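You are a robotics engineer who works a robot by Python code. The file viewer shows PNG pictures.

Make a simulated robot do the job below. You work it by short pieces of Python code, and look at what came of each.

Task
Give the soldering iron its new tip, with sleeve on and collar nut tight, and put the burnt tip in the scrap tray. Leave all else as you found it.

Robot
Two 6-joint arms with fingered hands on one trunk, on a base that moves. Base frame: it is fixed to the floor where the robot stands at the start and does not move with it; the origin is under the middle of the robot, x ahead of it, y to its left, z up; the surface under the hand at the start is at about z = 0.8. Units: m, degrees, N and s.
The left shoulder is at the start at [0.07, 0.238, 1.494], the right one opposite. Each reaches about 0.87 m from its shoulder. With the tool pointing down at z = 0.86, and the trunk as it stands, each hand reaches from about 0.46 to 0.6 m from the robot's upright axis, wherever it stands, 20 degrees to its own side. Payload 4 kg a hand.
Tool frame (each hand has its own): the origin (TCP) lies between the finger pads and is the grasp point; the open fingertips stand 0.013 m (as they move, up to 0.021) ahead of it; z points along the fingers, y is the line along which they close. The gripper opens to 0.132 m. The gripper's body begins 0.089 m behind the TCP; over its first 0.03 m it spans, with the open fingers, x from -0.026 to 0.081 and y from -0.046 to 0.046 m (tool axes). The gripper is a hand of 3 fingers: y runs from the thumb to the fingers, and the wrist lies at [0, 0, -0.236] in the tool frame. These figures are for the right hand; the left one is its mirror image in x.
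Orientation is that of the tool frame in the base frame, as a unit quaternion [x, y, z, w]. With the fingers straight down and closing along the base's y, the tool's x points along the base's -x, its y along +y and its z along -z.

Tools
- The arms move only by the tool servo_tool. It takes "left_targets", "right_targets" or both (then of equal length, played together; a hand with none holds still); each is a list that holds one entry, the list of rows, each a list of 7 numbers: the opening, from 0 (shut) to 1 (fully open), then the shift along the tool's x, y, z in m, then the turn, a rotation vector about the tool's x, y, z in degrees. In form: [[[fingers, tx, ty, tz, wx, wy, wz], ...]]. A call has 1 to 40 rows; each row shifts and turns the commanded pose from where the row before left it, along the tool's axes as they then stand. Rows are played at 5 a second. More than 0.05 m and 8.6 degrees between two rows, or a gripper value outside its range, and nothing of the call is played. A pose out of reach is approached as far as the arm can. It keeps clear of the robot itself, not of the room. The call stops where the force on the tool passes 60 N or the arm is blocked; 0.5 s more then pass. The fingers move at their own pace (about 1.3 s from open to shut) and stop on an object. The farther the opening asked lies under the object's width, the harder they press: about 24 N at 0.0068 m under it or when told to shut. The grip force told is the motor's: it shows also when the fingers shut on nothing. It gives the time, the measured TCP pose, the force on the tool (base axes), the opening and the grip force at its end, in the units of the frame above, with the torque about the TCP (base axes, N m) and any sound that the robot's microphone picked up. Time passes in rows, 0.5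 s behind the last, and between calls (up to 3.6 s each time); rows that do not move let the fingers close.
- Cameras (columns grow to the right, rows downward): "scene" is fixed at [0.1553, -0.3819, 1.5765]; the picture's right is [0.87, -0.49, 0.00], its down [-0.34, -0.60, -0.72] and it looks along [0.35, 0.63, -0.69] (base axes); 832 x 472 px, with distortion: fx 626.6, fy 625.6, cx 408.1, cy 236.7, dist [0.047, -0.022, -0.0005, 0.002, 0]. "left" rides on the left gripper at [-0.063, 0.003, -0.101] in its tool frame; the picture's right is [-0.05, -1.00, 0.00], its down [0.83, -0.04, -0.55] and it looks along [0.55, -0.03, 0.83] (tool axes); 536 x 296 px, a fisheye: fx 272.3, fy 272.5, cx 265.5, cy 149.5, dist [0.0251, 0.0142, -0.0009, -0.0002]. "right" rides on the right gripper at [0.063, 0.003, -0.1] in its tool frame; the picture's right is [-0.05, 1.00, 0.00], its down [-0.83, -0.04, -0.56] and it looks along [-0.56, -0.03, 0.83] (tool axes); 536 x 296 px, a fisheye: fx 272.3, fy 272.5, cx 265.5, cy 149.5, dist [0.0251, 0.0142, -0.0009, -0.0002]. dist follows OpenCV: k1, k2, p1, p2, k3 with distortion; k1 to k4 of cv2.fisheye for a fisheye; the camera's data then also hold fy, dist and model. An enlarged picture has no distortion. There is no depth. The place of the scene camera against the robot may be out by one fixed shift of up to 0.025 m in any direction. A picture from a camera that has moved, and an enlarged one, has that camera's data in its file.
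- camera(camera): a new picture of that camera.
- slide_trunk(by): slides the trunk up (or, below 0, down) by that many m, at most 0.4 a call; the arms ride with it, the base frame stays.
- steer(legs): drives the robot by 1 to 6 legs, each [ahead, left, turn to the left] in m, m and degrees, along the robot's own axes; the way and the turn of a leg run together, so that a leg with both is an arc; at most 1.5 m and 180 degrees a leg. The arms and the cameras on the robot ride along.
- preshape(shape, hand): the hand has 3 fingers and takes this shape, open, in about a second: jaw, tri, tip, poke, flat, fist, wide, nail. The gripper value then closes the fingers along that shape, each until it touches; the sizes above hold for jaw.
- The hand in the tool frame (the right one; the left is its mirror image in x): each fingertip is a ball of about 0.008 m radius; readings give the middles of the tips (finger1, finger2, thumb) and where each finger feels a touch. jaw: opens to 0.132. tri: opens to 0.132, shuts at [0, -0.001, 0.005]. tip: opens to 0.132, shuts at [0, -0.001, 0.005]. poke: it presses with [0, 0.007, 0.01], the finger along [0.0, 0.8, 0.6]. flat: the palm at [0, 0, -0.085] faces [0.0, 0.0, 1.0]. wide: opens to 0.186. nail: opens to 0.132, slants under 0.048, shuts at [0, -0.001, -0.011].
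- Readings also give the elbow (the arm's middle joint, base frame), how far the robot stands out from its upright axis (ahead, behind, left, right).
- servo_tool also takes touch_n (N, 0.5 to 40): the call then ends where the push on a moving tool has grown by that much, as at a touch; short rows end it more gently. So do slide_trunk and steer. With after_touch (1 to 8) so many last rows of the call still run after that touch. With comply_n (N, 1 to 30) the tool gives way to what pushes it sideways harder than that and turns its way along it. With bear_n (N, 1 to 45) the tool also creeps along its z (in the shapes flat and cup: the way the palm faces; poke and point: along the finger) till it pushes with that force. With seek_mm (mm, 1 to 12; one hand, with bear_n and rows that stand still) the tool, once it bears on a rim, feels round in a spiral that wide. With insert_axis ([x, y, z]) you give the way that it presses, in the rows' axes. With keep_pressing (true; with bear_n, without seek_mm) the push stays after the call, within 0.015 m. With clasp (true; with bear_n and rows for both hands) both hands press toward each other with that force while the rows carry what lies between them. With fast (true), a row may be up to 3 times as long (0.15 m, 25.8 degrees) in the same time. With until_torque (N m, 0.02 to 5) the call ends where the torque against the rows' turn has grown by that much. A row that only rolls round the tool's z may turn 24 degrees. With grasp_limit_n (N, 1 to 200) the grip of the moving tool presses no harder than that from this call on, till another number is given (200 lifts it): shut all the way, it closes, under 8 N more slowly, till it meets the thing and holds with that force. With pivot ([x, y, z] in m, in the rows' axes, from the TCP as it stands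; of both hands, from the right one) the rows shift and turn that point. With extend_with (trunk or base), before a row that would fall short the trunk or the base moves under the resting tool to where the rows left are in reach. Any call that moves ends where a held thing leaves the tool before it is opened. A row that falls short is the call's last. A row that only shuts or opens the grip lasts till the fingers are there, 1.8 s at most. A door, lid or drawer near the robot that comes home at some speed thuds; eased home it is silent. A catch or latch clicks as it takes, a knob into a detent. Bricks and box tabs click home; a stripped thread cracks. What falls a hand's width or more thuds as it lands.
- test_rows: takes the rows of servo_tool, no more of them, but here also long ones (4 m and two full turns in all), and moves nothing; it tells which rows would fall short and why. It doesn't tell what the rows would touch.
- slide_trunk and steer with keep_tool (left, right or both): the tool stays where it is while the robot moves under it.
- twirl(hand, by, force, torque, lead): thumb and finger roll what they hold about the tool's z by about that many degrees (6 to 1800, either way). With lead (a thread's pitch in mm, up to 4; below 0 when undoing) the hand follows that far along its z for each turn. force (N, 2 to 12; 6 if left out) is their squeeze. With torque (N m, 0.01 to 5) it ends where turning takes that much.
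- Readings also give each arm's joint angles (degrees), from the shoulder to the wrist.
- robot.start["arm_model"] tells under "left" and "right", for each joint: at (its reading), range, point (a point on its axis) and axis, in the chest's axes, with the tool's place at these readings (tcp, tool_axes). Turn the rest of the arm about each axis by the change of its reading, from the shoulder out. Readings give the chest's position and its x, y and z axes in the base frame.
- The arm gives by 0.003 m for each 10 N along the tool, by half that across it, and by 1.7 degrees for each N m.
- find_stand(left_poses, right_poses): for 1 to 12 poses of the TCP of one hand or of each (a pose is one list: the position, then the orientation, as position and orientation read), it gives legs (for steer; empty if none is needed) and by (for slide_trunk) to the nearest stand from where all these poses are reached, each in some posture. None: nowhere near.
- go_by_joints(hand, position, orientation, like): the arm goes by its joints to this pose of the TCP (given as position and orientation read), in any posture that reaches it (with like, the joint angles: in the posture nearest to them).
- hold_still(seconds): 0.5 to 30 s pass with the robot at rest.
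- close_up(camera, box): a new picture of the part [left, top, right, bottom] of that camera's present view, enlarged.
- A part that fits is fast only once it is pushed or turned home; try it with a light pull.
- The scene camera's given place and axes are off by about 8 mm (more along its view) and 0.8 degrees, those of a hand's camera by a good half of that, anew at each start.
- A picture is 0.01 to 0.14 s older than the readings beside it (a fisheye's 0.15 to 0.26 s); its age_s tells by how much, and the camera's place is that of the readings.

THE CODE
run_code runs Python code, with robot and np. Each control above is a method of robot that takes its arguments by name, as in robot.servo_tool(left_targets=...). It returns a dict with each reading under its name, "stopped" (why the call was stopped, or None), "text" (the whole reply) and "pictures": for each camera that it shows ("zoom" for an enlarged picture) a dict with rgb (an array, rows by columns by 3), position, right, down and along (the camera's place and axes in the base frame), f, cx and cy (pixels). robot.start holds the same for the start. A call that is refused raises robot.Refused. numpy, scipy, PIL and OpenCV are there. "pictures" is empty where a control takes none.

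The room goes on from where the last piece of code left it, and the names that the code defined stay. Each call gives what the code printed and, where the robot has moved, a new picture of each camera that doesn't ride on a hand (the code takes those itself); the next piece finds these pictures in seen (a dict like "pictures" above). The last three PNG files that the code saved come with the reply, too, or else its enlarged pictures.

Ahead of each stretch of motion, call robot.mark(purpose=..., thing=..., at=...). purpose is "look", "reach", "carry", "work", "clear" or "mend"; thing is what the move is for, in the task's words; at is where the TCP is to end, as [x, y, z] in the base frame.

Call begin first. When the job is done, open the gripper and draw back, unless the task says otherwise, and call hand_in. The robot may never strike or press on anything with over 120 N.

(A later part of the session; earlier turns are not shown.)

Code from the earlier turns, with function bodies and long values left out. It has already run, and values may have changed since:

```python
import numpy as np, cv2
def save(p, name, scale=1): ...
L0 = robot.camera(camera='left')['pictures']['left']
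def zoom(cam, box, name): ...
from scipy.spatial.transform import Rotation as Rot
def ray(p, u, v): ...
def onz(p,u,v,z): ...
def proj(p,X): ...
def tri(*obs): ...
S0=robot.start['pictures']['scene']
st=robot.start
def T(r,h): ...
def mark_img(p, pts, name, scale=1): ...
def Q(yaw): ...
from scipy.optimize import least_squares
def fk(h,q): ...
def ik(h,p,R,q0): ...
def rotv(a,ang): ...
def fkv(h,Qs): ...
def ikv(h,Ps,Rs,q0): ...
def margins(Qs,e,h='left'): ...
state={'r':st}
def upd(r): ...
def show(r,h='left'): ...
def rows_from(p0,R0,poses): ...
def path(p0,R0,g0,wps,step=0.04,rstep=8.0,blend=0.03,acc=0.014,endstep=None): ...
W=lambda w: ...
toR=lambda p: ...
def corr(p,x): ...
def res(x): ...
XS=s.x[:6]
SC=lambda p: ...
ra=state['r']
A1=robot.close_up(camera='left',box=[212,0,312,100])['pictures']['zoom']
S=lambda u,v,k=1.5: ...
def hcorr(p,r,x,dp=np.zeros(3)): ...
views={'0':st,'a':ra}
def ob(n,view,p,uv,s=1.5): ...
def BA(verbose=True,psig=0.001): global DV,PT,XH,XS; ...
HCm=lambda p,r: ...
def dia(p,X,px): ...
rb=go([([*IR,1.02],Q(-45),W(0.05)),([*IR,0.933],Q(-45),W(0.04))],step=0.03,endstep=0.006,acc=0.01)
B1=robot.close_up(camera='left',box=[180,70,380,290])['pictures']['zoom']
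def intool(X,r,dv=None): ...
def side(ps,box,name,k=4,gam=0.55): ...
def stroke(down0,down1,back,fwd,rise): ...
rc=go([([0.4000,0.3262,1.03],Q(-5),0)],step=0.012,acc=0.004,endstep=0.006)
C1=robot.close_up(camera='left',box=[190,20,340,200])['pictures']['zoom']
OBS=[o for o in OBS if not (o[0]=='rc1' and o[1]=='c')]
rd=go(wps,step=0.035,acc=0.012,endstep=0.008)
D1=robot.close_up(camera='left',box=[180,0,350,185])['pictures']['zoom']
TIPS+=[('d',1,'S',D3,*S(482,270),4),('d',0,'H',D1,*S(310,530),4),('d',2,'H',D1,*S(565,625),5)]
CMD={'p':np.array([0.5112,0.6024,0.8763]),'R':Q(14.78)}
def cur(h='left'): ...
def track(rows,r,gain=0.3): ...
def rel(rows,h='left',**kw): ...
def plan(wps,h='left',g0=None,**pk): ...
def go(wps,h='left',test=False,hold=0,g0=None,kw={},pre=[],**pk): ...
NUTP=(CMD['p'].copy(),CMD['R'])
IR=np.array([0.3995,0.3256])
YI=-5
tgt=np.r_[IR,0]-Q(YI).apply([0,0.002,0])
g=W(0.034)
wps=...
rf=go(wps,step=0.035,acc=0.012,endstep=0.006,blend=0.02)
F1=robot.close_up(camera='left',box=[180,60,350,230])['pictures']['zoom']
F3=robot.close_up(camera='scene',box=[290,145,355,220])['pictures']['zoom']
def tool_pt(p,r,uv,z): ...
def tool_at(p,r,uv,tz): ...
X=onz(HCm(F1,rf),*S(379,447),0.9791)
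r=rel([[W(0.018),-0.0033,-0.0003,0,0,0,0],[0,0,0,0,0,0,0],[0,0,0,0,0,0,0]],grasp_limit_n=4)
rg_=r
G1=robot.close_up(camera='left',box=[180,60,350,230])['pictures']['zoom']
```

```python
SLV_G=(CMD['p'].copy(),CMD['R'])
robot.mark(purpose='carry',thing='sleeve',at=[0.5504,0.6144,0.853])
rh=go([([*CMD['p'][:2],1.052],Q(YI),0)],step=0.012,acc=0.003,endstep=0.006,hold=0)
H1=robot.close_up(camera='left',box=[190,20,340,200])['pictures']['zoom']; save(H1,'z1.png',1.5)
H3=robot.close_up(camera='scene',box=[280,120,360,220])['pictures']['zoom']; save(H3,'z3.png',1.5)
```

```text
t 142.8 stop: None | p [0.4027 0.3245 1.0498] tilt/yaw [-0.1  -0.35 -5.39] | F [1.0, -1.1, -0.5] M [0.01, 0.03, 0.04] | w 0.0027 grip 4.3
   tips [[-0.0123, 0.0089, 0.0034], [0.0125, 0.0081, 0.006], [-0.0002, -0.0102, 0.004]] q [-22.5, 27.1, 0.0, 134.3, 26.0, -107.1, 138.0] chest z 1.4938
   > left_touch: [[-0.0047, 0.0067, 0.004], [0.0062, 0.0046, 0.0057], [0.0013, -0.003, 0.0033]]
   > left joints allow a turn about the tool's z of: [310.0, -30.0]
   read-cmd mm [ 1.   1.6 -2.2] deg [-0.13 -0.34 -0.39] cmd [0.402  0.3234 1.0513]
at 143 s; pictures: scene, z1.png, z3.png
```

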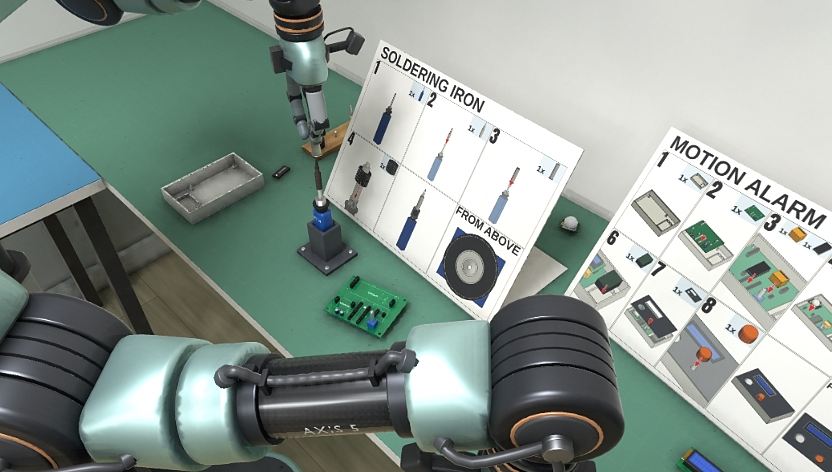

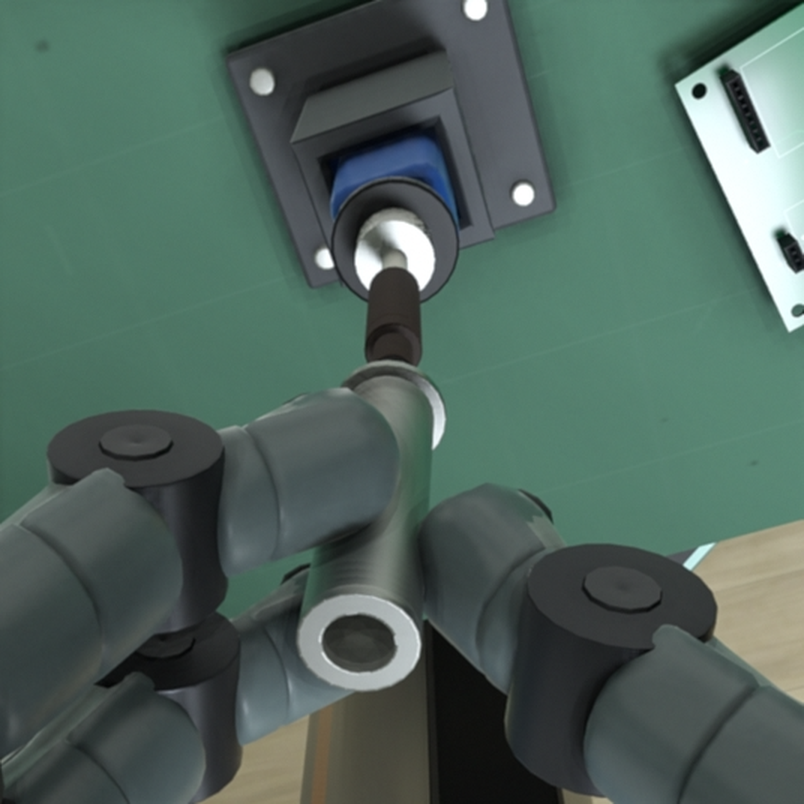

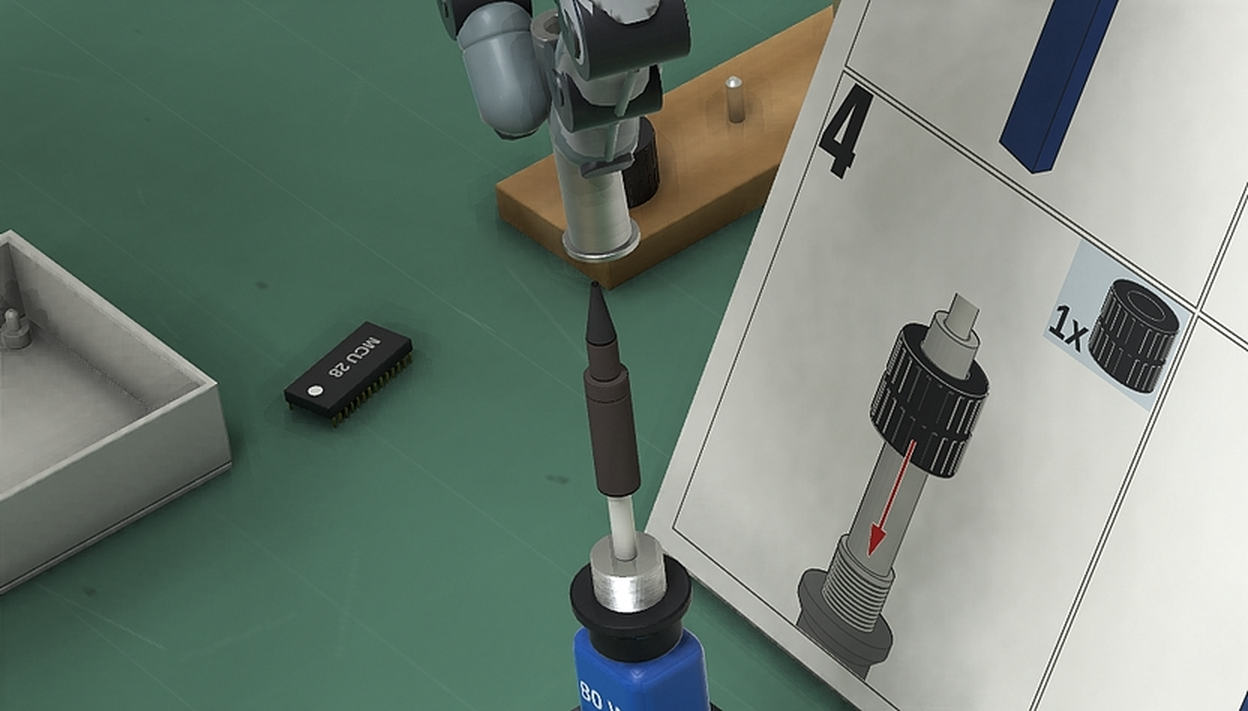

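```python
print('top at grasp',tool_at(G1,rg_,S(367,478),-0.0121))
print('top now',tool_at(H1,rh,S(360,642),-0.0121),'flange',tool_at(H1,rh,S(393,413),0.039))
X,e=tri((HCm(H1,rh),*S(393,413)),(SC(H3),*S(601,236))); print('flange tri',intool(X,rh),e)
X,e=tri((HCm(H1,rh),*S(360,642)),(SC(H3),*S(560,27))); print('top tri',intool(X,rh),e)
for z in np.arange(0.92,1.005,0.005): print(round(z,3),(proj(SC(H3),[*IR,z])*1.5).round(0),end='; ')
print(); Xb=np.r_[IR,0.96]; print('body d',dia(SC(H3),Xb,45/1.5),'rod d',dia(SC(H3),Xb,23/1.5),'flange d',dia(SC(H3),np.r_[IR,1.01],77/1.5), 'body hand', dia(HCm(H1,rh),np.r_[IR,0.975],57/1.5))
H4=robot.close_up(camera='scene',box=[300,155,340,210])['pictures']['zoom']; side([H4],[250,0,600,474],'z1.png',2,0.7)
```

```text
top at grasp [ 0.0008  0.0018 -0.0121]
top now [ 0.0033  0.002  -0.0121] flange [ 0.0006 -0.0009  0.039 ]
flange tri [-0.     -0.0006  0.0366] [np.float64(0.0005399897238428028), np.float64(0.0005399897238429138)]
top tri [ 0.0023  0.0021 -0.0136] [np.float64(0.00019199697286785894), np.float64(0.0001919969728678913)]
0.92 [628. 580.]; 0.925 [626. 563.]; 0.93 [624. 545.]; 0.935 [622. 528.]; 0.94 [619. 510.]; 0.945 [617. 492.]; 0.95 [615. 475.]; 0.955 [612. 457.]; 0.96 [610. 438.]; 0.965 [608. 420.]; 0.97 [605. 402.]; 0.975 [603. 383.]; 0.98 [601. 365.]; 0.985 [598. 346.]; 0.99 [596. 327.]; 0.995 [593. 308.]; 1.0 [591. 289.]; 
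body d 0.009629606218385621 rod d 0.00492179873384154 flange d 0.015874841829197406 body hand 0.00965937799587862
at 143 s; pictures: z1.png
```

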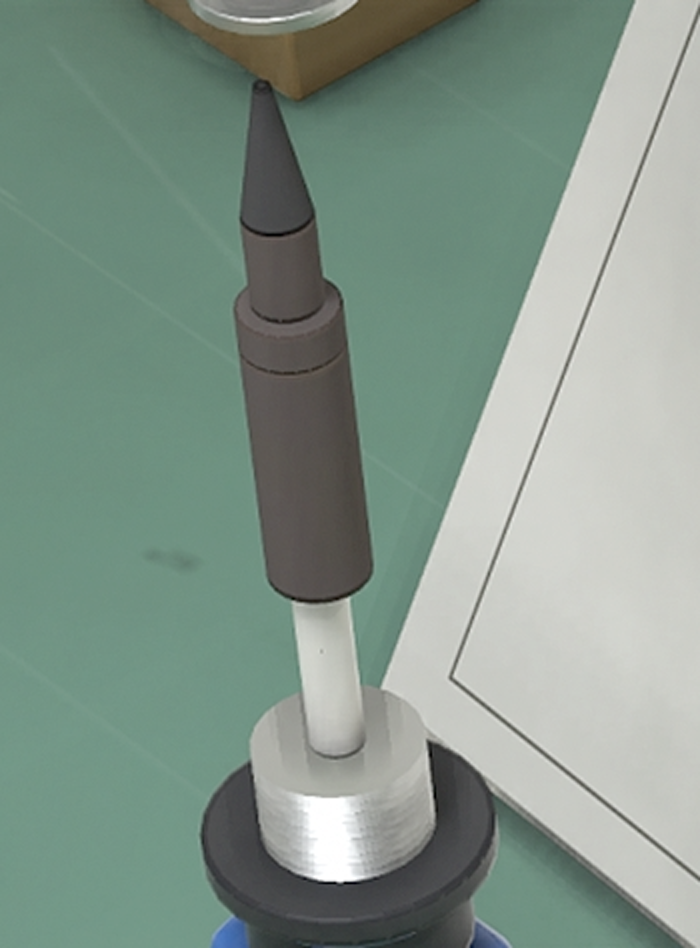

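```python
def align(a,yaw):
    """hand orientation with this yaw that makes the held axis a (tool frame) point straight down"""
    a=np.array(a,float); a/=np.linalg.norm(a); v=np.cross(a,[0,0,1]); s=np.linalg.norm(v)
    return Q(yaw)*Rot.from_rotvec(v/max(s,1e-9)*np.arcsin(s))
P2=np.array([0.5492,0.6159])
Rs=align([-0.0015,-0.0027,0.05],15); fl=np.array([0.0003,-0.0006,0.038])
hov=np.r_[P2,0.851]-Rs.apply(fl); print(hov)
wps=[([0.411,0.375,1.045],Q(YI),0),([0.428,0.45,0.97],Q(3),0),([0.47,0.545,0.92],Q(10),0),([*hov[:2],0.905],Rs,0),(hov,Rs,0)]
ri=go(wps,step=0.035,acc=0.012,endstep=0.008)
I1=robot.close_up(camera='left',box=[190,20,340,200])['pictures']['zoom']; save(I1,'z1.png',1.5)
I3=robot.close_up(camera='scene',box=[305,95,365,160])['pictures']['zoom']; save(I3,'z3.png',1.5)
Li=robot.camera(camera='left')['pictures']['left']; save(Li,'l.png',2)
```

```text
[0.551  0.6149 0.889 ]
t 146.8 stop: None | p [0.5515 0.6145 0.8888] tilt/yaw [ 3.11  1.67 14.99] | F [-0.2, 0.5, 0.4] M [-0.03, 0.01, 0.01] | w 0.0025 grip 4.2
   tips [[-0.0117, 0.0088, 0.0053], [0.0128, 0.0078, 0.0055], [-0.0002, -0.0102, 0.004]] q [-21.0, 53.9, 0.0, 68.0, 61.3, -60.2, 119.0] chest z 1.4938
   > left_touch: [[-0.0053, 0.0077, 0.0056], [0.0058, 0.0042, 0.0058], [0.0012, -0.0022, 0.0031]]
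   > left joints allow a turn about the tool's z of: [290.0, -50.0]
   read-cmd mm [ 0.5 -0.4 -0.2] deg [ 0.03 -0.04 -0.05] cmd [0.5511 0.6148 0.8889]
at 147 s; pictures: scene, z1.png, z3.png, l.png
```

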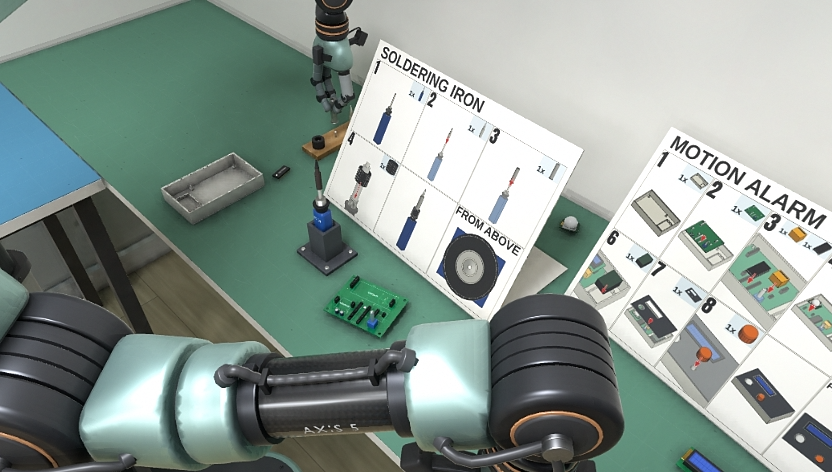

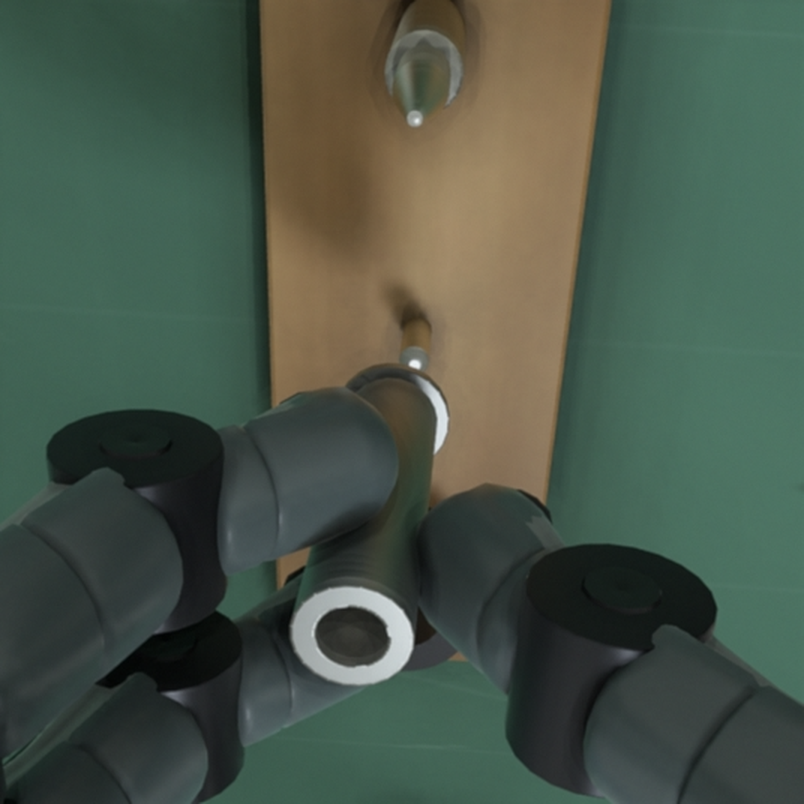

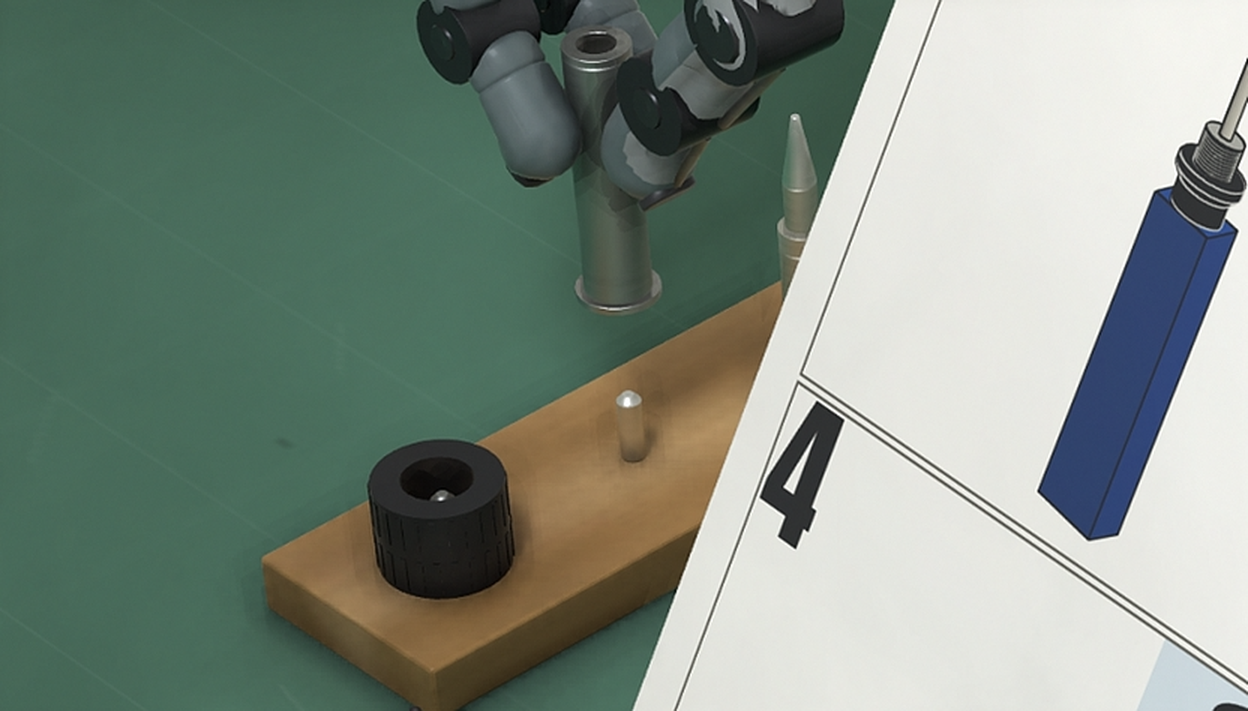

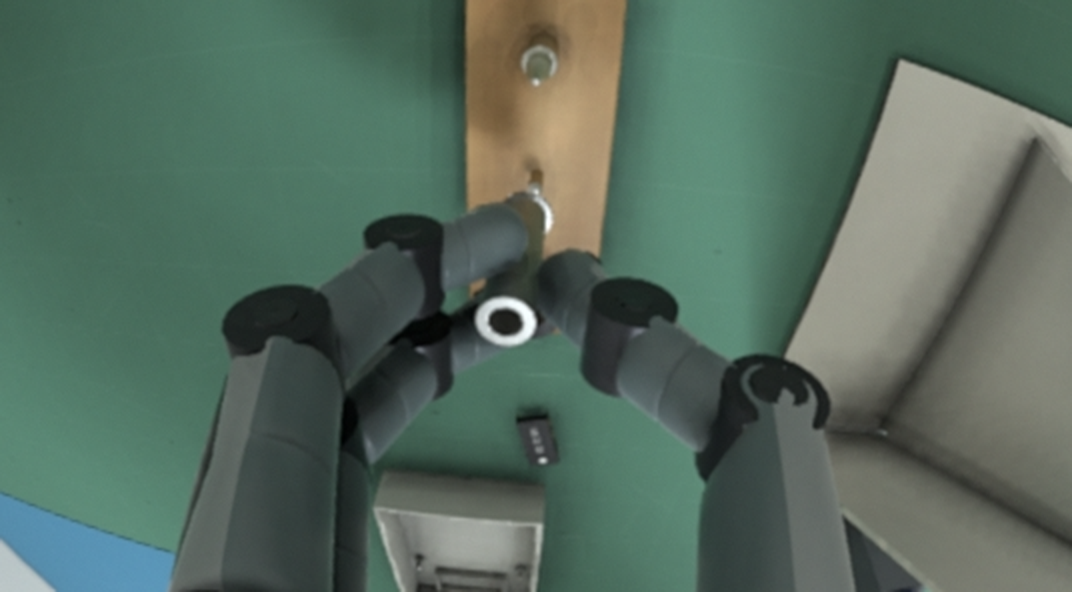

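```python
views['i']=ri
ob('p2','i',I1,S(414,360));ob('p3','i',I1,S(415,118));ob('p2',None,I3,S(628,398));ob('p3',None,I3,S(794,117))
ob('fli','i',I1,S(396,415));ob('fli',None,I3,S(618,287));ob('topi','i',I1,S(352,635));ob('topi',None,I3,S(597,42))
BA(False)
for n in ('p1','p2','p3','fli','topi'): print(n,PT[n],intool(PT[n],ri,DV['i']))
print(XS,XH,DV['i'])
```

```text
p1 [0.5068 0.6033 0.8263] [ 0.0448 -0.0031  0.0636]
p2 [0.5501 0.6158 0.8262] [-0.0002 -0.0022  0.0625]
p3 [0.5929 0.6278 0.8671] [-0.0435  0.0007  0.0203]
fli [0.5511 0.6176 0.8492] [-0.001   0.0006  0.0395]
topi [0.5515 0.6188 0.9006] [-0.0002  0.0043 -0.0117]
[-0.002  -0.0054 -0.0132 -0.4049  0.1419 -0.0353] [-0.0041 -0.0011 -0.0042 -0.152  -0.1929 -0.4171] [ 0.0004  0.0005 -0.0002  0.0206 -0.0049 -0.0103]
at 147 s; pictures: none, as the robot has not moved
```

```python
def brows(ds,g=0):
    """rows from base-frame steps, no turn"""
    R=CMD['R']; return [[g,*R.inv().apply(d_),0,0,0] for d_ in ds]
rows=brows([[-0.0005,-0.0009,-0.005],[-0.0005,-0.0009,-0.008],[0,0,-0.009],[0,0,-0.008]]+[[0,0,-0.002]]*5)
r=rel(rows,touch_n=2.0)
J3=robot.close_up(camera='scene',box=[305,105,365,160])['pictures']['zoom']; save(J3,'z3.png',1.5)
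J1=robot.close_up(camera='left',box=[190,20,340,200])['pictures']['zoom']; save(J1,'z1.png',1.5)
rj=r
```

```text
t 149.6 stop: stopped in row 9 (left hand): the force on the tool changed by as much as was asked; the commanded pose now lies on the row's line, as far along as the tool got | p [0.5501 0.6138 0.8512] tilt/yaw [ 3.13  1.79 15.  ] | F [0.4, -0.1, 1.0] M [0.02, 0.01, 0.01] | w 0.0028 grip 4.0
   tips [[-0.0117, 0.0088, 0.0053], [0.0128, 0.0078, 0.0055], [0.0001, -0.0089, 0.0042]] q [-13.9, 47.2, 0.0, 58.5, 55.9, -59.3, 113.0] chest z 1.4938
   > left_touch: [[-0.0043, 0.0066, 0.0047], [0.0063, 0.0052, 0.0052], [0.001, -0.0019, 0.005]]
   > left joints allow a turn about the tool's z of: [280.0, -60.0]
   > stopped in row 9 (left hand): the force on the tool changed by as much as was asked; the commanded pose now lies on the row's line, as far along as the tool got
   read-cmd mm [-0.   0.8  2.3] deg [ 0.01  0.09 -0.04] cmd [0.5501 0.6132 0.8512]
at 150 s; pictures: scene, z3.png, z1.png
```

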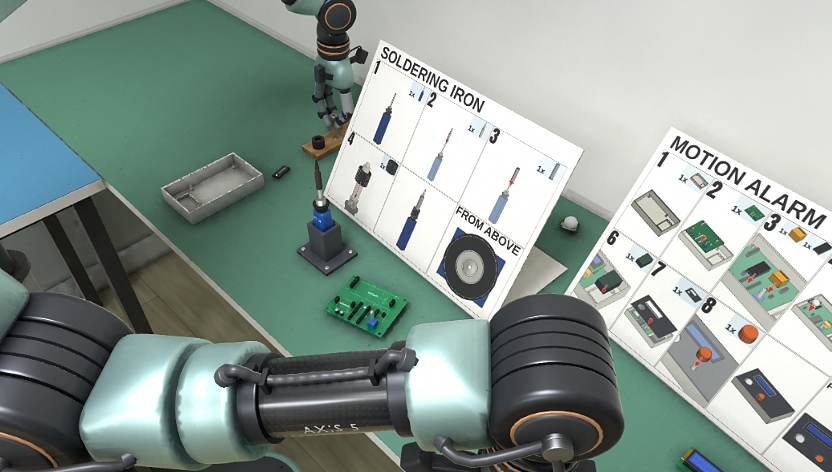

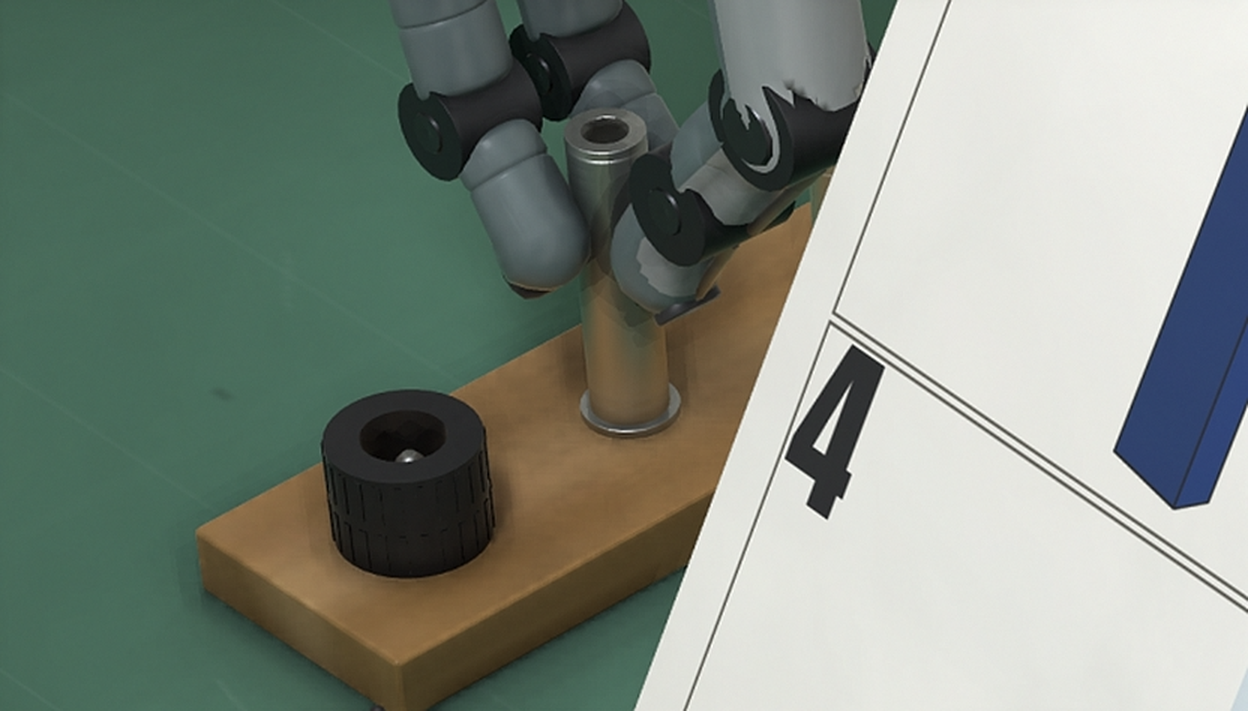

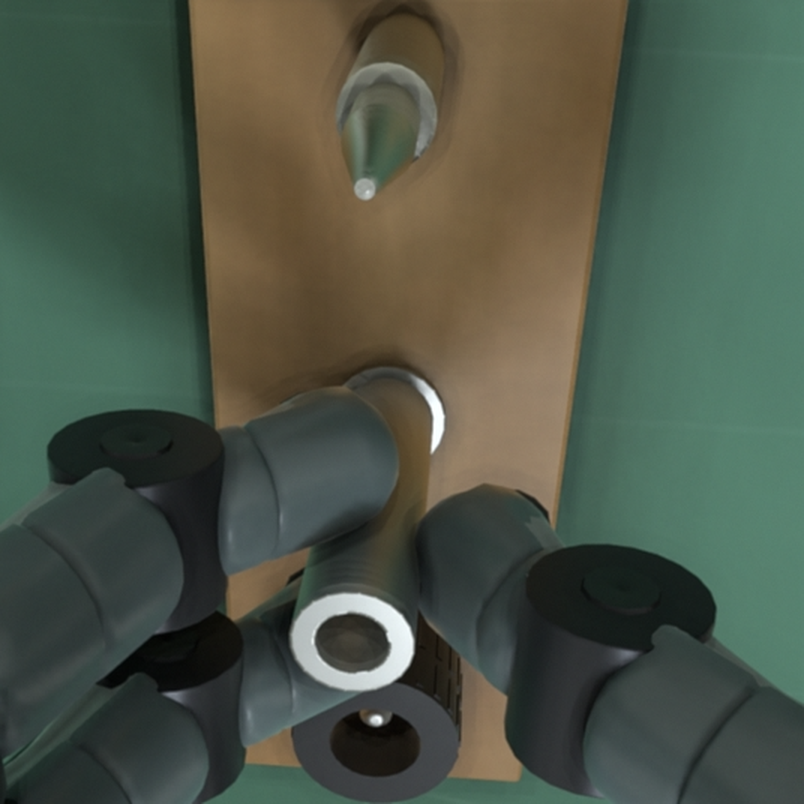

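```python
SLVP=(CMD['p'].copy(),CMD['R'])
robot.mark(purpose='clear',thing='sleeve',at=[*SLVP[0][:2],0.9])
rel([[W(0.026),0,0,0,0,0,0]])
IR=np.array([0.4008,0.3251])
tgt=np.r_[IR,0]-Q(YI).apply([-0.006,-0.0005,0])
robot.mark(purpose='reach',thing='burnt tip',at=[tgt[0],tgt[1],0.972])
g=W(0.026)
wps=[([*SLVP[0][:2],0.905],Q(15),g),([0.47,0.545,0.925],Q(10),g),([0.428,0.45,0.965],Q(3),g),([0.406,0.375,1.03],Q(YI),g),([*tgt[:2],1.035],Q(YI),g),([*tgt[:2],0.972],Q(YI),g)]
rk=go(wps,step=0.035,acc=0.010,endstep=0.006,blend=0.02)
K1=robot.close_up(camera='left',box=[190,20,340,200])['pictures']['zoom']; save(K1,'z1.png',1.5)
K3=robot.close_up(camera='scene',box=[290,115,365,215])['pictures']['zoom']; save(K3,'z3.png',1.5)
```

```text
t 150.9 stop: None | p [0.55   0.6139 0.8509] tilt/yaw [ 3.11  1.67 14.99] | F [0.4, 0.7, -0.3] M [-0.02, -0.01, -0.01] | w 0.0262 grip 0.1
   tips [[-0.012, 0.0205, 0.0066], [0.0121, 0.0205, 0.0056], [0.0005, -0.0215, 0.0037]] q [-13.9, 47.2, 0.0, 58.5, 55.8, -59.2, 113.0] chest z 1.4938
   > left joints allow a turn about the tool's z of: [280.0, -60.0]
   read-cmd mm [-0.1  0.7 -0.3] deg [ 0.02 -0.05 -0.03] cmd [0.5501 0.6134 0.8511]
t 155.3 stop: None | p [0.3946 0.326  0.9727] tilt/yaw [-0.11 -0.   -4.93] | F [1.3, -0.6, -0.3] M [-0.01, 0.02, 0.01] | w 0.0259 grip 0.1
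   tips [[-0.012, 0.0205, 0.0066], [0.0121, 0.0205, 0.0056], [0.0005, -0.0215, 0.0037]] q [-25.5, 17.8, 0.0, 122.9, 16.1, -95.9, 128.7] chest z 1.495
   > left joints allow a turn about the tool's z of: [300.0, -40.0]
   read-cmd mm [-0.3 -0.1  0.7] deg [-0.11  0.    0.07] cmd [0.3948 0.3261 0.9722]
at 155 s; pictures: scene, z1.png, z3.png
```

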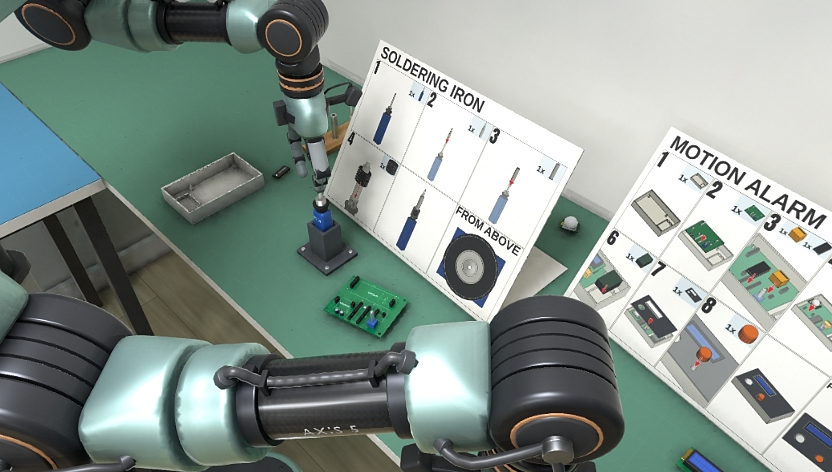

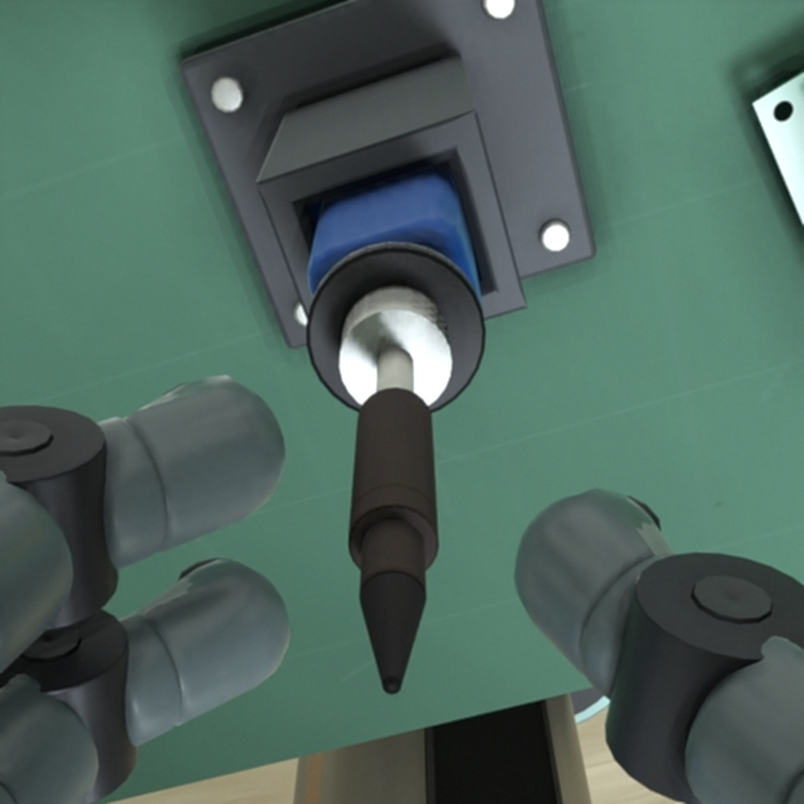

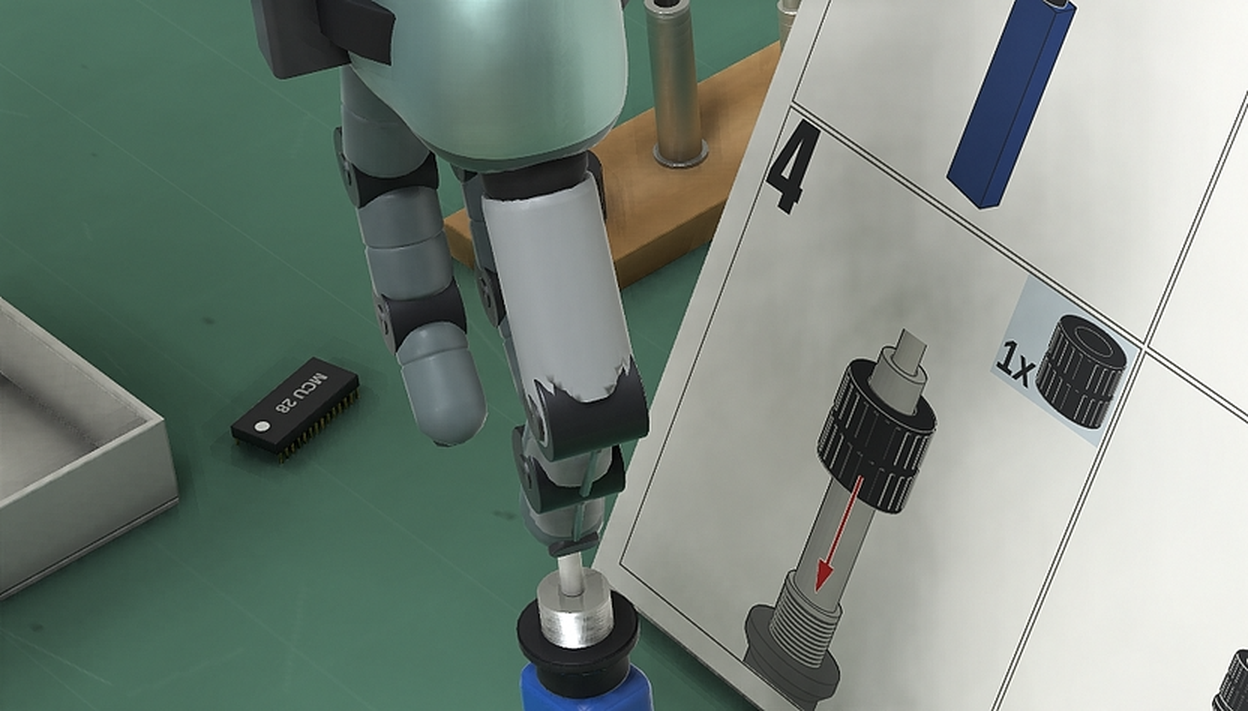

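```python
print('shoulder',tool_pt(K1,rk,S(393,544),0.9765),'point',tool_pt(K1,rk,S(391,685),1.0012),'stud',tool_pt(K1,rk,S(395,363),0.928))
print('tips',[tool_at(K1,rk,S(u,v),z) for u,v,z in [(212,449,0.005),(219,627,0.005),(586,570,0.004)]])
```

```text
shoulder [-0.0044 -0.0008 -0.0038] point [-0.0049 -0.0009 -0.0285] stud [-0.0051 -0.0004  0.0447]
tips [array([-0.01  ,  0.0196,  0.005 ]), array([0.0141, 0.0196, 0.005 ]), array([ 0.0025, -0.0236,  0.004 ])]
at 155 s; pictures: none, as the robot has not moved
```

```python
for n,p,r in [('L0',L0,st),('A1',A1,ra),('B1',B1,rb),('C1',C1,rc),('D1',D1,rd),('F1',F1,rf),('G1',G1,rg_),('H1',H1,rh),('I1',I1,ri),('J1',J1,rj),('K1',K1,rk)]:
    pp,R=T(r,'left'); print(n,R.inv().apply(p['position']-pp),R.inv().apply(p['along']),R.inv().apply(p['right']),p['f'],p['cx'],p['cy'],p['rgb'].shape)
print(tool_at(G1,rg_,S(121,265),-0.012),tool_at(H1,rh,S(136,441),-0.012),tool_at(G1,rg_,S(640,422),-0.012),tool_at(H1,rh,S(622,587),-0.012))
print(tool_at(F1,rf,S(200,273),0.005),tool_at(K1,rk,S(212,449),0.005))
x=robot.close_up(camera='left',box=[180,60,350,230]); print(x.keys()); K2=x['pictures']['zoom']; save(K2,'z1.png',1.5)
```

```text
L0 [-0.0638  0.0021 -0.101 ] [ 0.5541 -0.0281  0.832 ] [-0.0501 -0.9988 -0.0003] 272.3 265.5 149.5 (296, 536, 3)
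A1 [-0.0624  0.0028 -0.0996] [ 0.5535 -0.028   0.8324] [-0.0507 -0.9987  0.    ] 1248.3 286.3 764.9 (536, 536, 3)
B1 [-0.0633  0.0052 -0.1005] [ 0.5565 -0.0281  0.8303] [-0.05   -0.9987 -0.0003] 586.0 228.8 185.9 (536, 536, 3)
C1 [-0.0633  0.0031 -0.0991] [ 0.5526 -0.0289  0.8329] [-0.0504 -0.9987 -0.0011] 748.7 269.3 392.2 (536, 536, 3)
D1 [-0.0626  0.0047 -0.1009] [ 0.5553 -0.0292  0.8312] [-0.0506 -0.9988 -0.0012] 704.6 269.4 440.7 (536, 536, 3)
F1 [-0.063   0.0031 -0.1005] [ 0.5518 -0.0288  0.8335] [-0.0503 -0.9987 -0.0012] 803.7 269.5 282.8 (536, 536, 3)
G1 [-0.0627  0.003  -0.1004] [ 0.5546 -0.0286  0.8317] [-0.0498 -0.9988 -0.0012] 803.7 269.5 282.8 (536, 536, 3)
H1 [-0.0627  0.0024 -0.1026] [ 0.5565 -0.0294  0.8304] [-0.0511 -0.9986 -0.001 ] 748.7 269.3 392.2 (536, 536, 3)
I1 [-0.0624  0.0039 -0.0996] [ 0.5518 -0.0289  0.8335] [-0.0531 -0.9986  0.0005] 748.7 269.3 392.2 (536, 536, 3)
J1 [-0.0628  0.0023 -0.102 ] [ 0.5532 -0.0314  0.8326] [-0.0537 -0.9985 -0.0019] 748.7 269.3 392.2 (536, 536, 3)
K1 [-0.0628  0.0022 -0.1023] [ 0.5557 -0.0263  0.8309] [-0.0518 -0.9986  0.0031] 748.7 269.3 392.2 (536, 536, 3)
[-0.0203  0.0235 -0.012 ] [-0.0187  0.0237 -0.012 ] [-0.007 -0.023 -0.012] [-0.0052 -0.0243 -0.012 ]
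[-0.012   0.0196  0.005 ] [-0.01    0.0196  0.005 ]
dict_keys(['stopped', 'text', '2.95 times; it has an f, cx and cy of its own', 'pictures'])
at 155 s; pictures: z1.png
```

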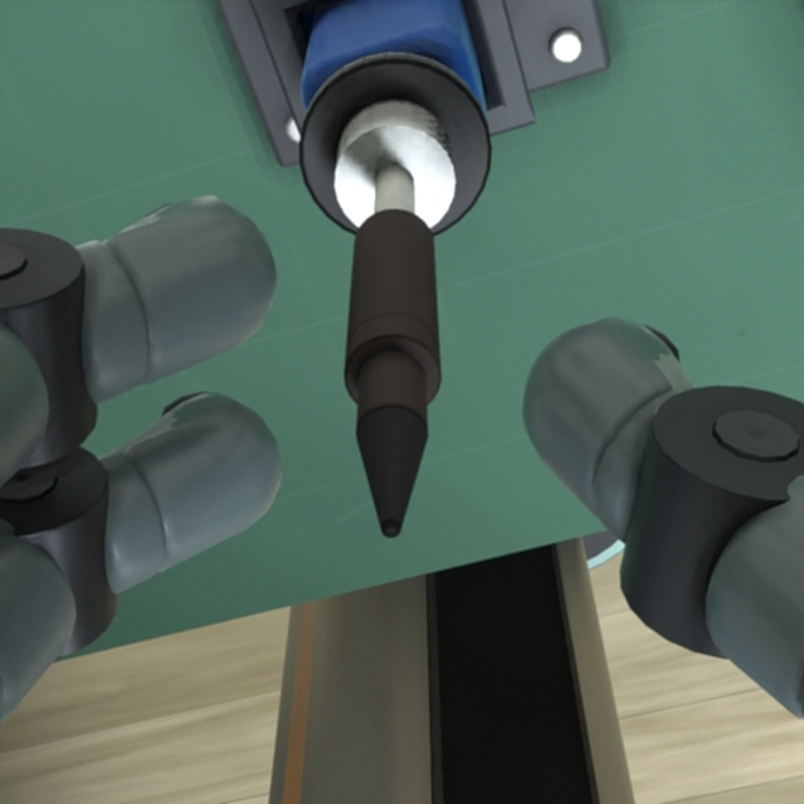

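```python
pairs=[(L0,st),(A1,ra),(B1,rb),(C1,rc),(D1,rd),(F1,rf),(G1,rg_),(H1,rh),(I1,ri),(J1,rj),(K1,rk)]
camR=lambda p: Rot.from_matrix(np.array([p['right'],p['down'],p['along']]).T)
CP=np.mean([T(r,'left')[1].inv().apply(p['position']-T(r,'left')[0]) for p,r in pairs],0)
CR=Rot.concatenate([T(r,'left')[1].inv()*camR(p) for p,r in pairs]).mean()
print(CP,CR.as_matrix().T)
def pose_of(r,p=None):
    pp,R=T(r,'left')
    if p is None: return pp,R
    R2=camR(p)*CR.inv(); Rm=Rot.concatenate([R,R2]).mean()
    return (pp+np.array(p['position'])-R2.apply(CP))/2,Rm
def hcam(p,pose,xh=None):
    xh=XH if xh is None else xh; pp,R=pose; q=dict(p)
    M=(R*Rot.from_rotvec(np.radians(xh[3:]))*CR).as_matrix()
    q['position']=pp+R.apply(CP+xh[:3]); q['right'],q['down'],q['along']=M[:,0],M[:,1],M[:,2]; return q
I0=(np.zeros(3),Rot.identity())
def tool_at(p,uv,tz):
    o,dd=ray(hcam(p,I0),*uv); return o+dd*(tz-o[2])/dd[2]
views.update(f=rf,h=rh,j=rj,k=rk); vpic={'0':L0,'a':A1,'b':B1,'c':C1,'d':D1,'f':F1,'h':H1,'i':I1,'j':J1,'k':K1}
ob('sf','f',F1,S(560,69));ob('sb','h',H1,S(262,81));ob('sf','h',H1,S(523,193));ob('sr','h',H1,S(475,8));ob('sb','k',K1,S(227,94));ob('sf','k',K1,S(555,236))
ob('p3','j',J1,S(365,188));ob('p1','j',J1,S(376,716),2.5)
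ob('stud','k',K1,S(395,363),2);ob('stud','h',H1,S(395,257),2);ob('stud',None,K3,S(573,590),2)
ob('ptk','k',K1,S(391,685));ob('ptk',None,H3,S(595,286))
TIPS+=[('f',0,'H',F1,*S(200,273),3),('f',1,'H',F1,*S(200,459),3),('f',2,'H',F1,*S(608,398),3),('k',0,'H',K1,*S(212,449),3),('k',1,'H',K1,*S(219,627),3),('k',2,'H',K1,*S(586,570),3),('k',1,'S',K3,*S(450,408),3),('f',1,'S',F3,*S(463,285),3)]
def BA(verbose=True,psig=0.0008):
    global XS,XH,PT,POSE
    pn=sorted({o[0] for o in OBS if sum(q[0]==o[0] for q in OBS)>1}); vn=list(views); base={v:pose_of(views[v],vpic.get(v)) for v in vn}
    X0=[tri(*[(SC(o[2]) if o[1] is None else hcam(o[2],base[o[1]]),o[3],o[4]) for o in OBS if o[0]==n])[0] for n in pn]
    def unpack(x):
        dv=dict(zip(vn,x[12:12+6*len(vn)].reshape(-1,6)))
        return x[:6],x[6:12],dv,{v:(base[v][0]+dv[v][:3],Rot.from_rotvec(np.radians(dv[v][3:]))*base[v][1]) for v in vn},dict(zip(pn,x[12+6*len(vn):].reshape(-1,3)))
    rays={}
    def res(x,lab=False):
        xs,xh,dv,po,X=unpack(x); r=list(xs[:3]/0.015)+list(xs[3:]/0.5)+list(xh[:3]/0.003)+list(xh[3:]/0.3); L=[]
        for v in vn: r+=list(dv[v][:3]/(psig*(2 if v=='0' else 1)))+list(dv[v][3:]/0.12)
        cs=corr(S0,xs); cams={v:hcam(L0,po[v],xh) for v in vn}; cams[None]=cs
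        def err(c,p,u,v,s,Xi):
            key=(id(p),u,v)
            if key not in rays:
                _,dd=ray(p,u,v); rays[key]=np.array([dd@p['right'],dd@p['down'],dd@p['along']])
            m=rays[key]; Y=Xi-c['position']; y=np.array([Y@c['right'],Y@c['down'],Y@c['along']])
            k=m[2] if p.get('model')=='fisheye' else 1
            return (y[:2]/y[2]-m[:2]/m[2])*p['f']*k**1.5/s
        for n,view,p,u,v,s in OBS:
            if n in X: e=err(cams[view],p,u,v,s,X[n]); r+=list(e); L.append((n,view,e.round(1)))
        for view,i,c,p,u,v,s in TIPS:
            Xi=po[view][0]+po[view][1].apply(views[view]['left_fingertips'][i])
            e=err(cams[None if c=='S' else view],p,u,v,s*1.3,Xi); r+=list(e); L.append((f'tip{i}{c}',view,e.round(1)))
        return L if lab else np.array(r)
    s=least_squares(res,np.r_[XS,XH,np.zeros(6*len(vn)),np.ravel(X0)],x_scale=np.r_[[.001]*3,[.1]*3,[.001]*3,[.1]*3,([.001]*3+[.1]*3)*len(vn),[.001]*3*len(pn)],max_nfev=12)
    XS,XH,DV,POSE,PT=unpack(s.x)
    if verbose:
        print('scene',XS,'hand',XH); print({k:(v[:3]*1000).round(1) for k,v in DV.items()})
        print({k:v.round(4) for k,v in PT.items()})
        print([l for l in res(s.x,True) if np.abs(l[2]).max()>1.4], 'cost',round(s.cost,1))
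BA()
def intool(X,pose): return pose[1].inv().apply(np.array(X)-pose[0])
for n in ('ptk','stud'): print(n,intool(PT[n],POSE['k']))
print('tips',[tool_at(K1,S(u,v),z) for u,v,z in [(212,449,0.005),(219,627,0.005),(586,570,0.004)]])
print('shoulder',tool_at(K1,S(393,544),POSE['k'][0][2]-0.9765),POSE['k'][0])
```

```text
[-0.0629  0.0032 -0.1008] [[-0.0511 -0.9987 -0.0004]
 [ 0.8309 -0.0422 -0.5549]
 [ 0.5541 -0.0287  0.8319]]
scene [-0.0032 -0.0079 -0.0119 -0.4144  0.0441  0.0114] hand [-0.0045  0.     -0.0042 -0.0821 -0.2118 -0.4616]
{'0': array([ 1.3, -0.1, -0.6]), 'a': array([-0.3, -0.9,  0.6]), 'b': array([-0.7,  0.8, -0.5]), 'c': array([ 0.5,  0.2, -0.4]), 'd': array([-0.1, -0.1,  0.2]), 'i': array([ 0.7,  0.6, -0.3]), 'f': array([-0.6, -0.2,  0.6]), 'h': array([ 0.1,  0.6, -0. ]), 'j': array([-0.2, -0.5, -0.1]), 'k': array([ 0.1, -0.3,  0.1])}
{'b1': array([0.1955, 0.5999, 0.8275]), 'b2': array([0.2253, 0.5053, 0.8316]), 'b3': array([0.3455, 0.6395, 0.8318]), 'fli': array([0.5514, 0.6182, 0.8491]), 'nut': array([0.4002, 0.3258, 0.9366]), 'nutd': array([0.511 , 0.6014, 0.88  ]), 'p1': array([0.5071, 0.6037, 0.8262]), 'p2': array([0.5504, 0.6163, 0.8261]), 'p3': array([0.5934, 0.6285, 0.867 ]), 'pot': array([0.3939, 0.1425, 0.8477]), 'pt': array([0.3998, 0.3262, 1.0006]), 'ptk': array([0.4002, 0.3256, 1.0004]), 'rc1': array([0.4768, 0.6205, 0.8121]), 'rc2': array([0.4894, 0.5682, 0.8177]), 'sb': array([0.4165, 0.3636, 0.8092]), 'sf': array([0.3837, 0.2891, 0.8107]), 'sl': array([0.3666, 0.3489, 0.811 ]), 'slv': array([0.3998, 0.3261, 0.9784]), 'sr': array([0.4335, 0.3036, 0.8106]), 'stud': array([0.4002, 0.3258, 0.9266]), 'topi': array([0.5518, 0.6194, 0.9006])}
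[('b1', None, array([ 0.1, -1.5])), ('b2', 'a', array([-0.3,  1.6])), ('tip0H', 'b', array([-1.7,  0.2])), ('tip0H', 'f', array([-1.5,  0.2])), ('tip2H', 'f', array([2.6, 0.2])), ('tip0H', 'k', array([ 0.9, -1.6]))] cost 38.0
ptk [-0.0055  0.0007 -0.0268]
stud [-0.0057  0.001   0.047 ]
tips [array([-0.0117,  0.0209,  0.005 ]), array([0.0121, 0.0209, 0.005 ]), array([ 0.0008, -0.0217,  0.004 ])]
shoulder [-0.0056  0.0008 -0.0029] [0.3946 0.3253 0.9736]
at 155 s; pictures: none, as the robot has not moved
```

```python
r=rel([[W(0.016),0,0.001,0,0,0,0],[0,0,0,0,0,0,0],[0,0,0,0,0,0,0]],grasp_limit_n=5)
M1=robot.close_up(camera='left',box=[190,20,340,200])['pictures']['zoom']; save(M1,'z1.png',1.5); rm=r
TIP_G=(CMD['p'].copy(),CMD['R'])
```

```text
t 157.9 stop: None | p [0.3941 0.3271 0.9729] tilt/yaw [-0.11 -0.   -4.93] | F [0.4, 0.0, 0.6] M [0.02, 0.02, 0.03] | w 0.0035 grip 5.2
   tips [[-0.0119, 0.0087, 0.0056], [0.0117, 0.0041, 0.0029], [-0.0005, -0.0102, 0.0034]] q [-25.8, 18.3, 0.0, 122.9, 16.5, -95.5, 128.9] chest z 1.495
   > left_touch: [[-0.0081, 0.004, 0.0054], -, [-0.0043, -0.0044, 0.0028]]
   > left joints allow a turn about the tool's z of: [300.0, -40.0]
   read-cmd mm [-0.8  0.   0.7] deg [-0.08  0.    0.05] cmd [0.3946 0.3271 0.9724]
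at 158 s; pictures: scene, z1.png
```

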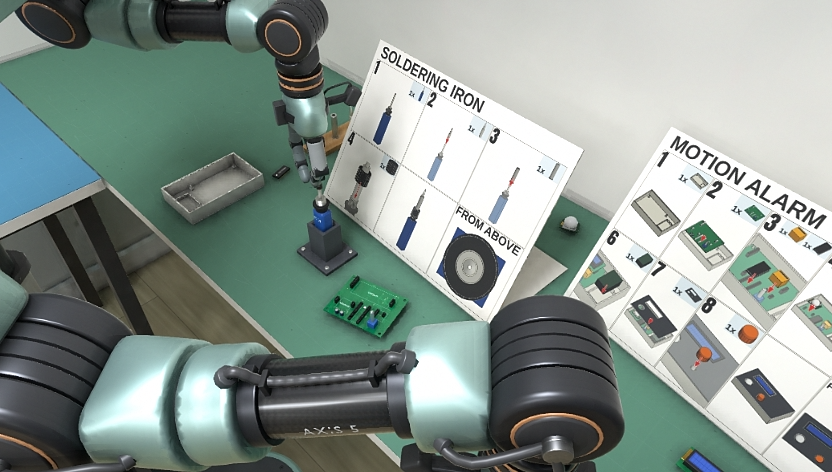

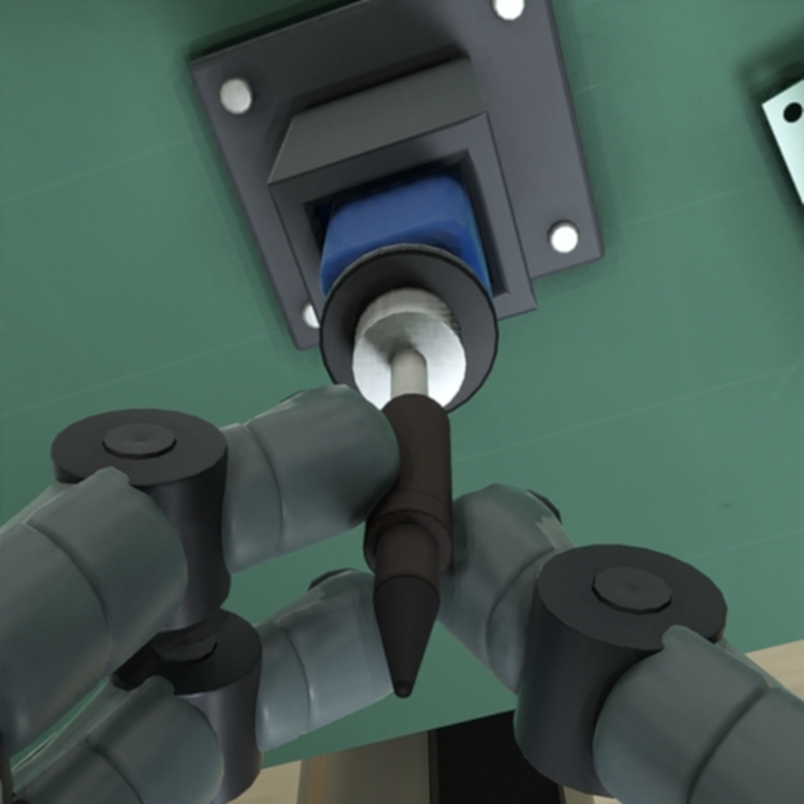

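```python
robot.mark(purpose='carry',thing='burnt tip',at=[0.475,0.03,0.835])
rows=brows([[0,0,0.002],[0,0,0.003]]+[[0,0,0.005]]*7)
rn=rel(rows,touch_n=2.0)
N1=robot.close_up(camera='left',box=[190,20,340,200])['pictures']['zoom']; save(N1,'z1.png',1.5)
N3=robot.close_up(camera='scene',box=[290,135,355,215])['pictures']['zoom']; save(N3,'z3.png',1.5)
Ln=robot.camera(camera='left')['pictures']['left']; save(Ln,'l.png',2)
```

```text
t 160.1 stop: None | p [0.3944 0.3272 1.0126] tilt/yaw [-0.11 -0.   -4.93] | F [0.0, -0.5, 0.1] M [0.06, 0.0, 0.0] | w 0.0029 grip 4.7
   tips [[-0.0119, 0.0087, 0.0056], [0.0117, 0.0041, 0.0029], [-0.0005, -0.0102, 0.0034]] q [-25.2, 22.7, 0.0, 129.4, 20.9, -101.4, 133.5] chest z 1.495
   > left_touch: [[-0.0083, 0.0031, 0.0053], -, [-0.0044, -0.0041, 0.0039]]
   > left joints allow a turn about the tool's z of: [300.0, -40.0]
   read-cmd mm [-0.2  0.1  0.2] deg [-0.06  0.    0.03] cmd [0.3946 0.3271 1.0125]
at 160 s; pictures: scene, z1.png, z3.png, l.png
```

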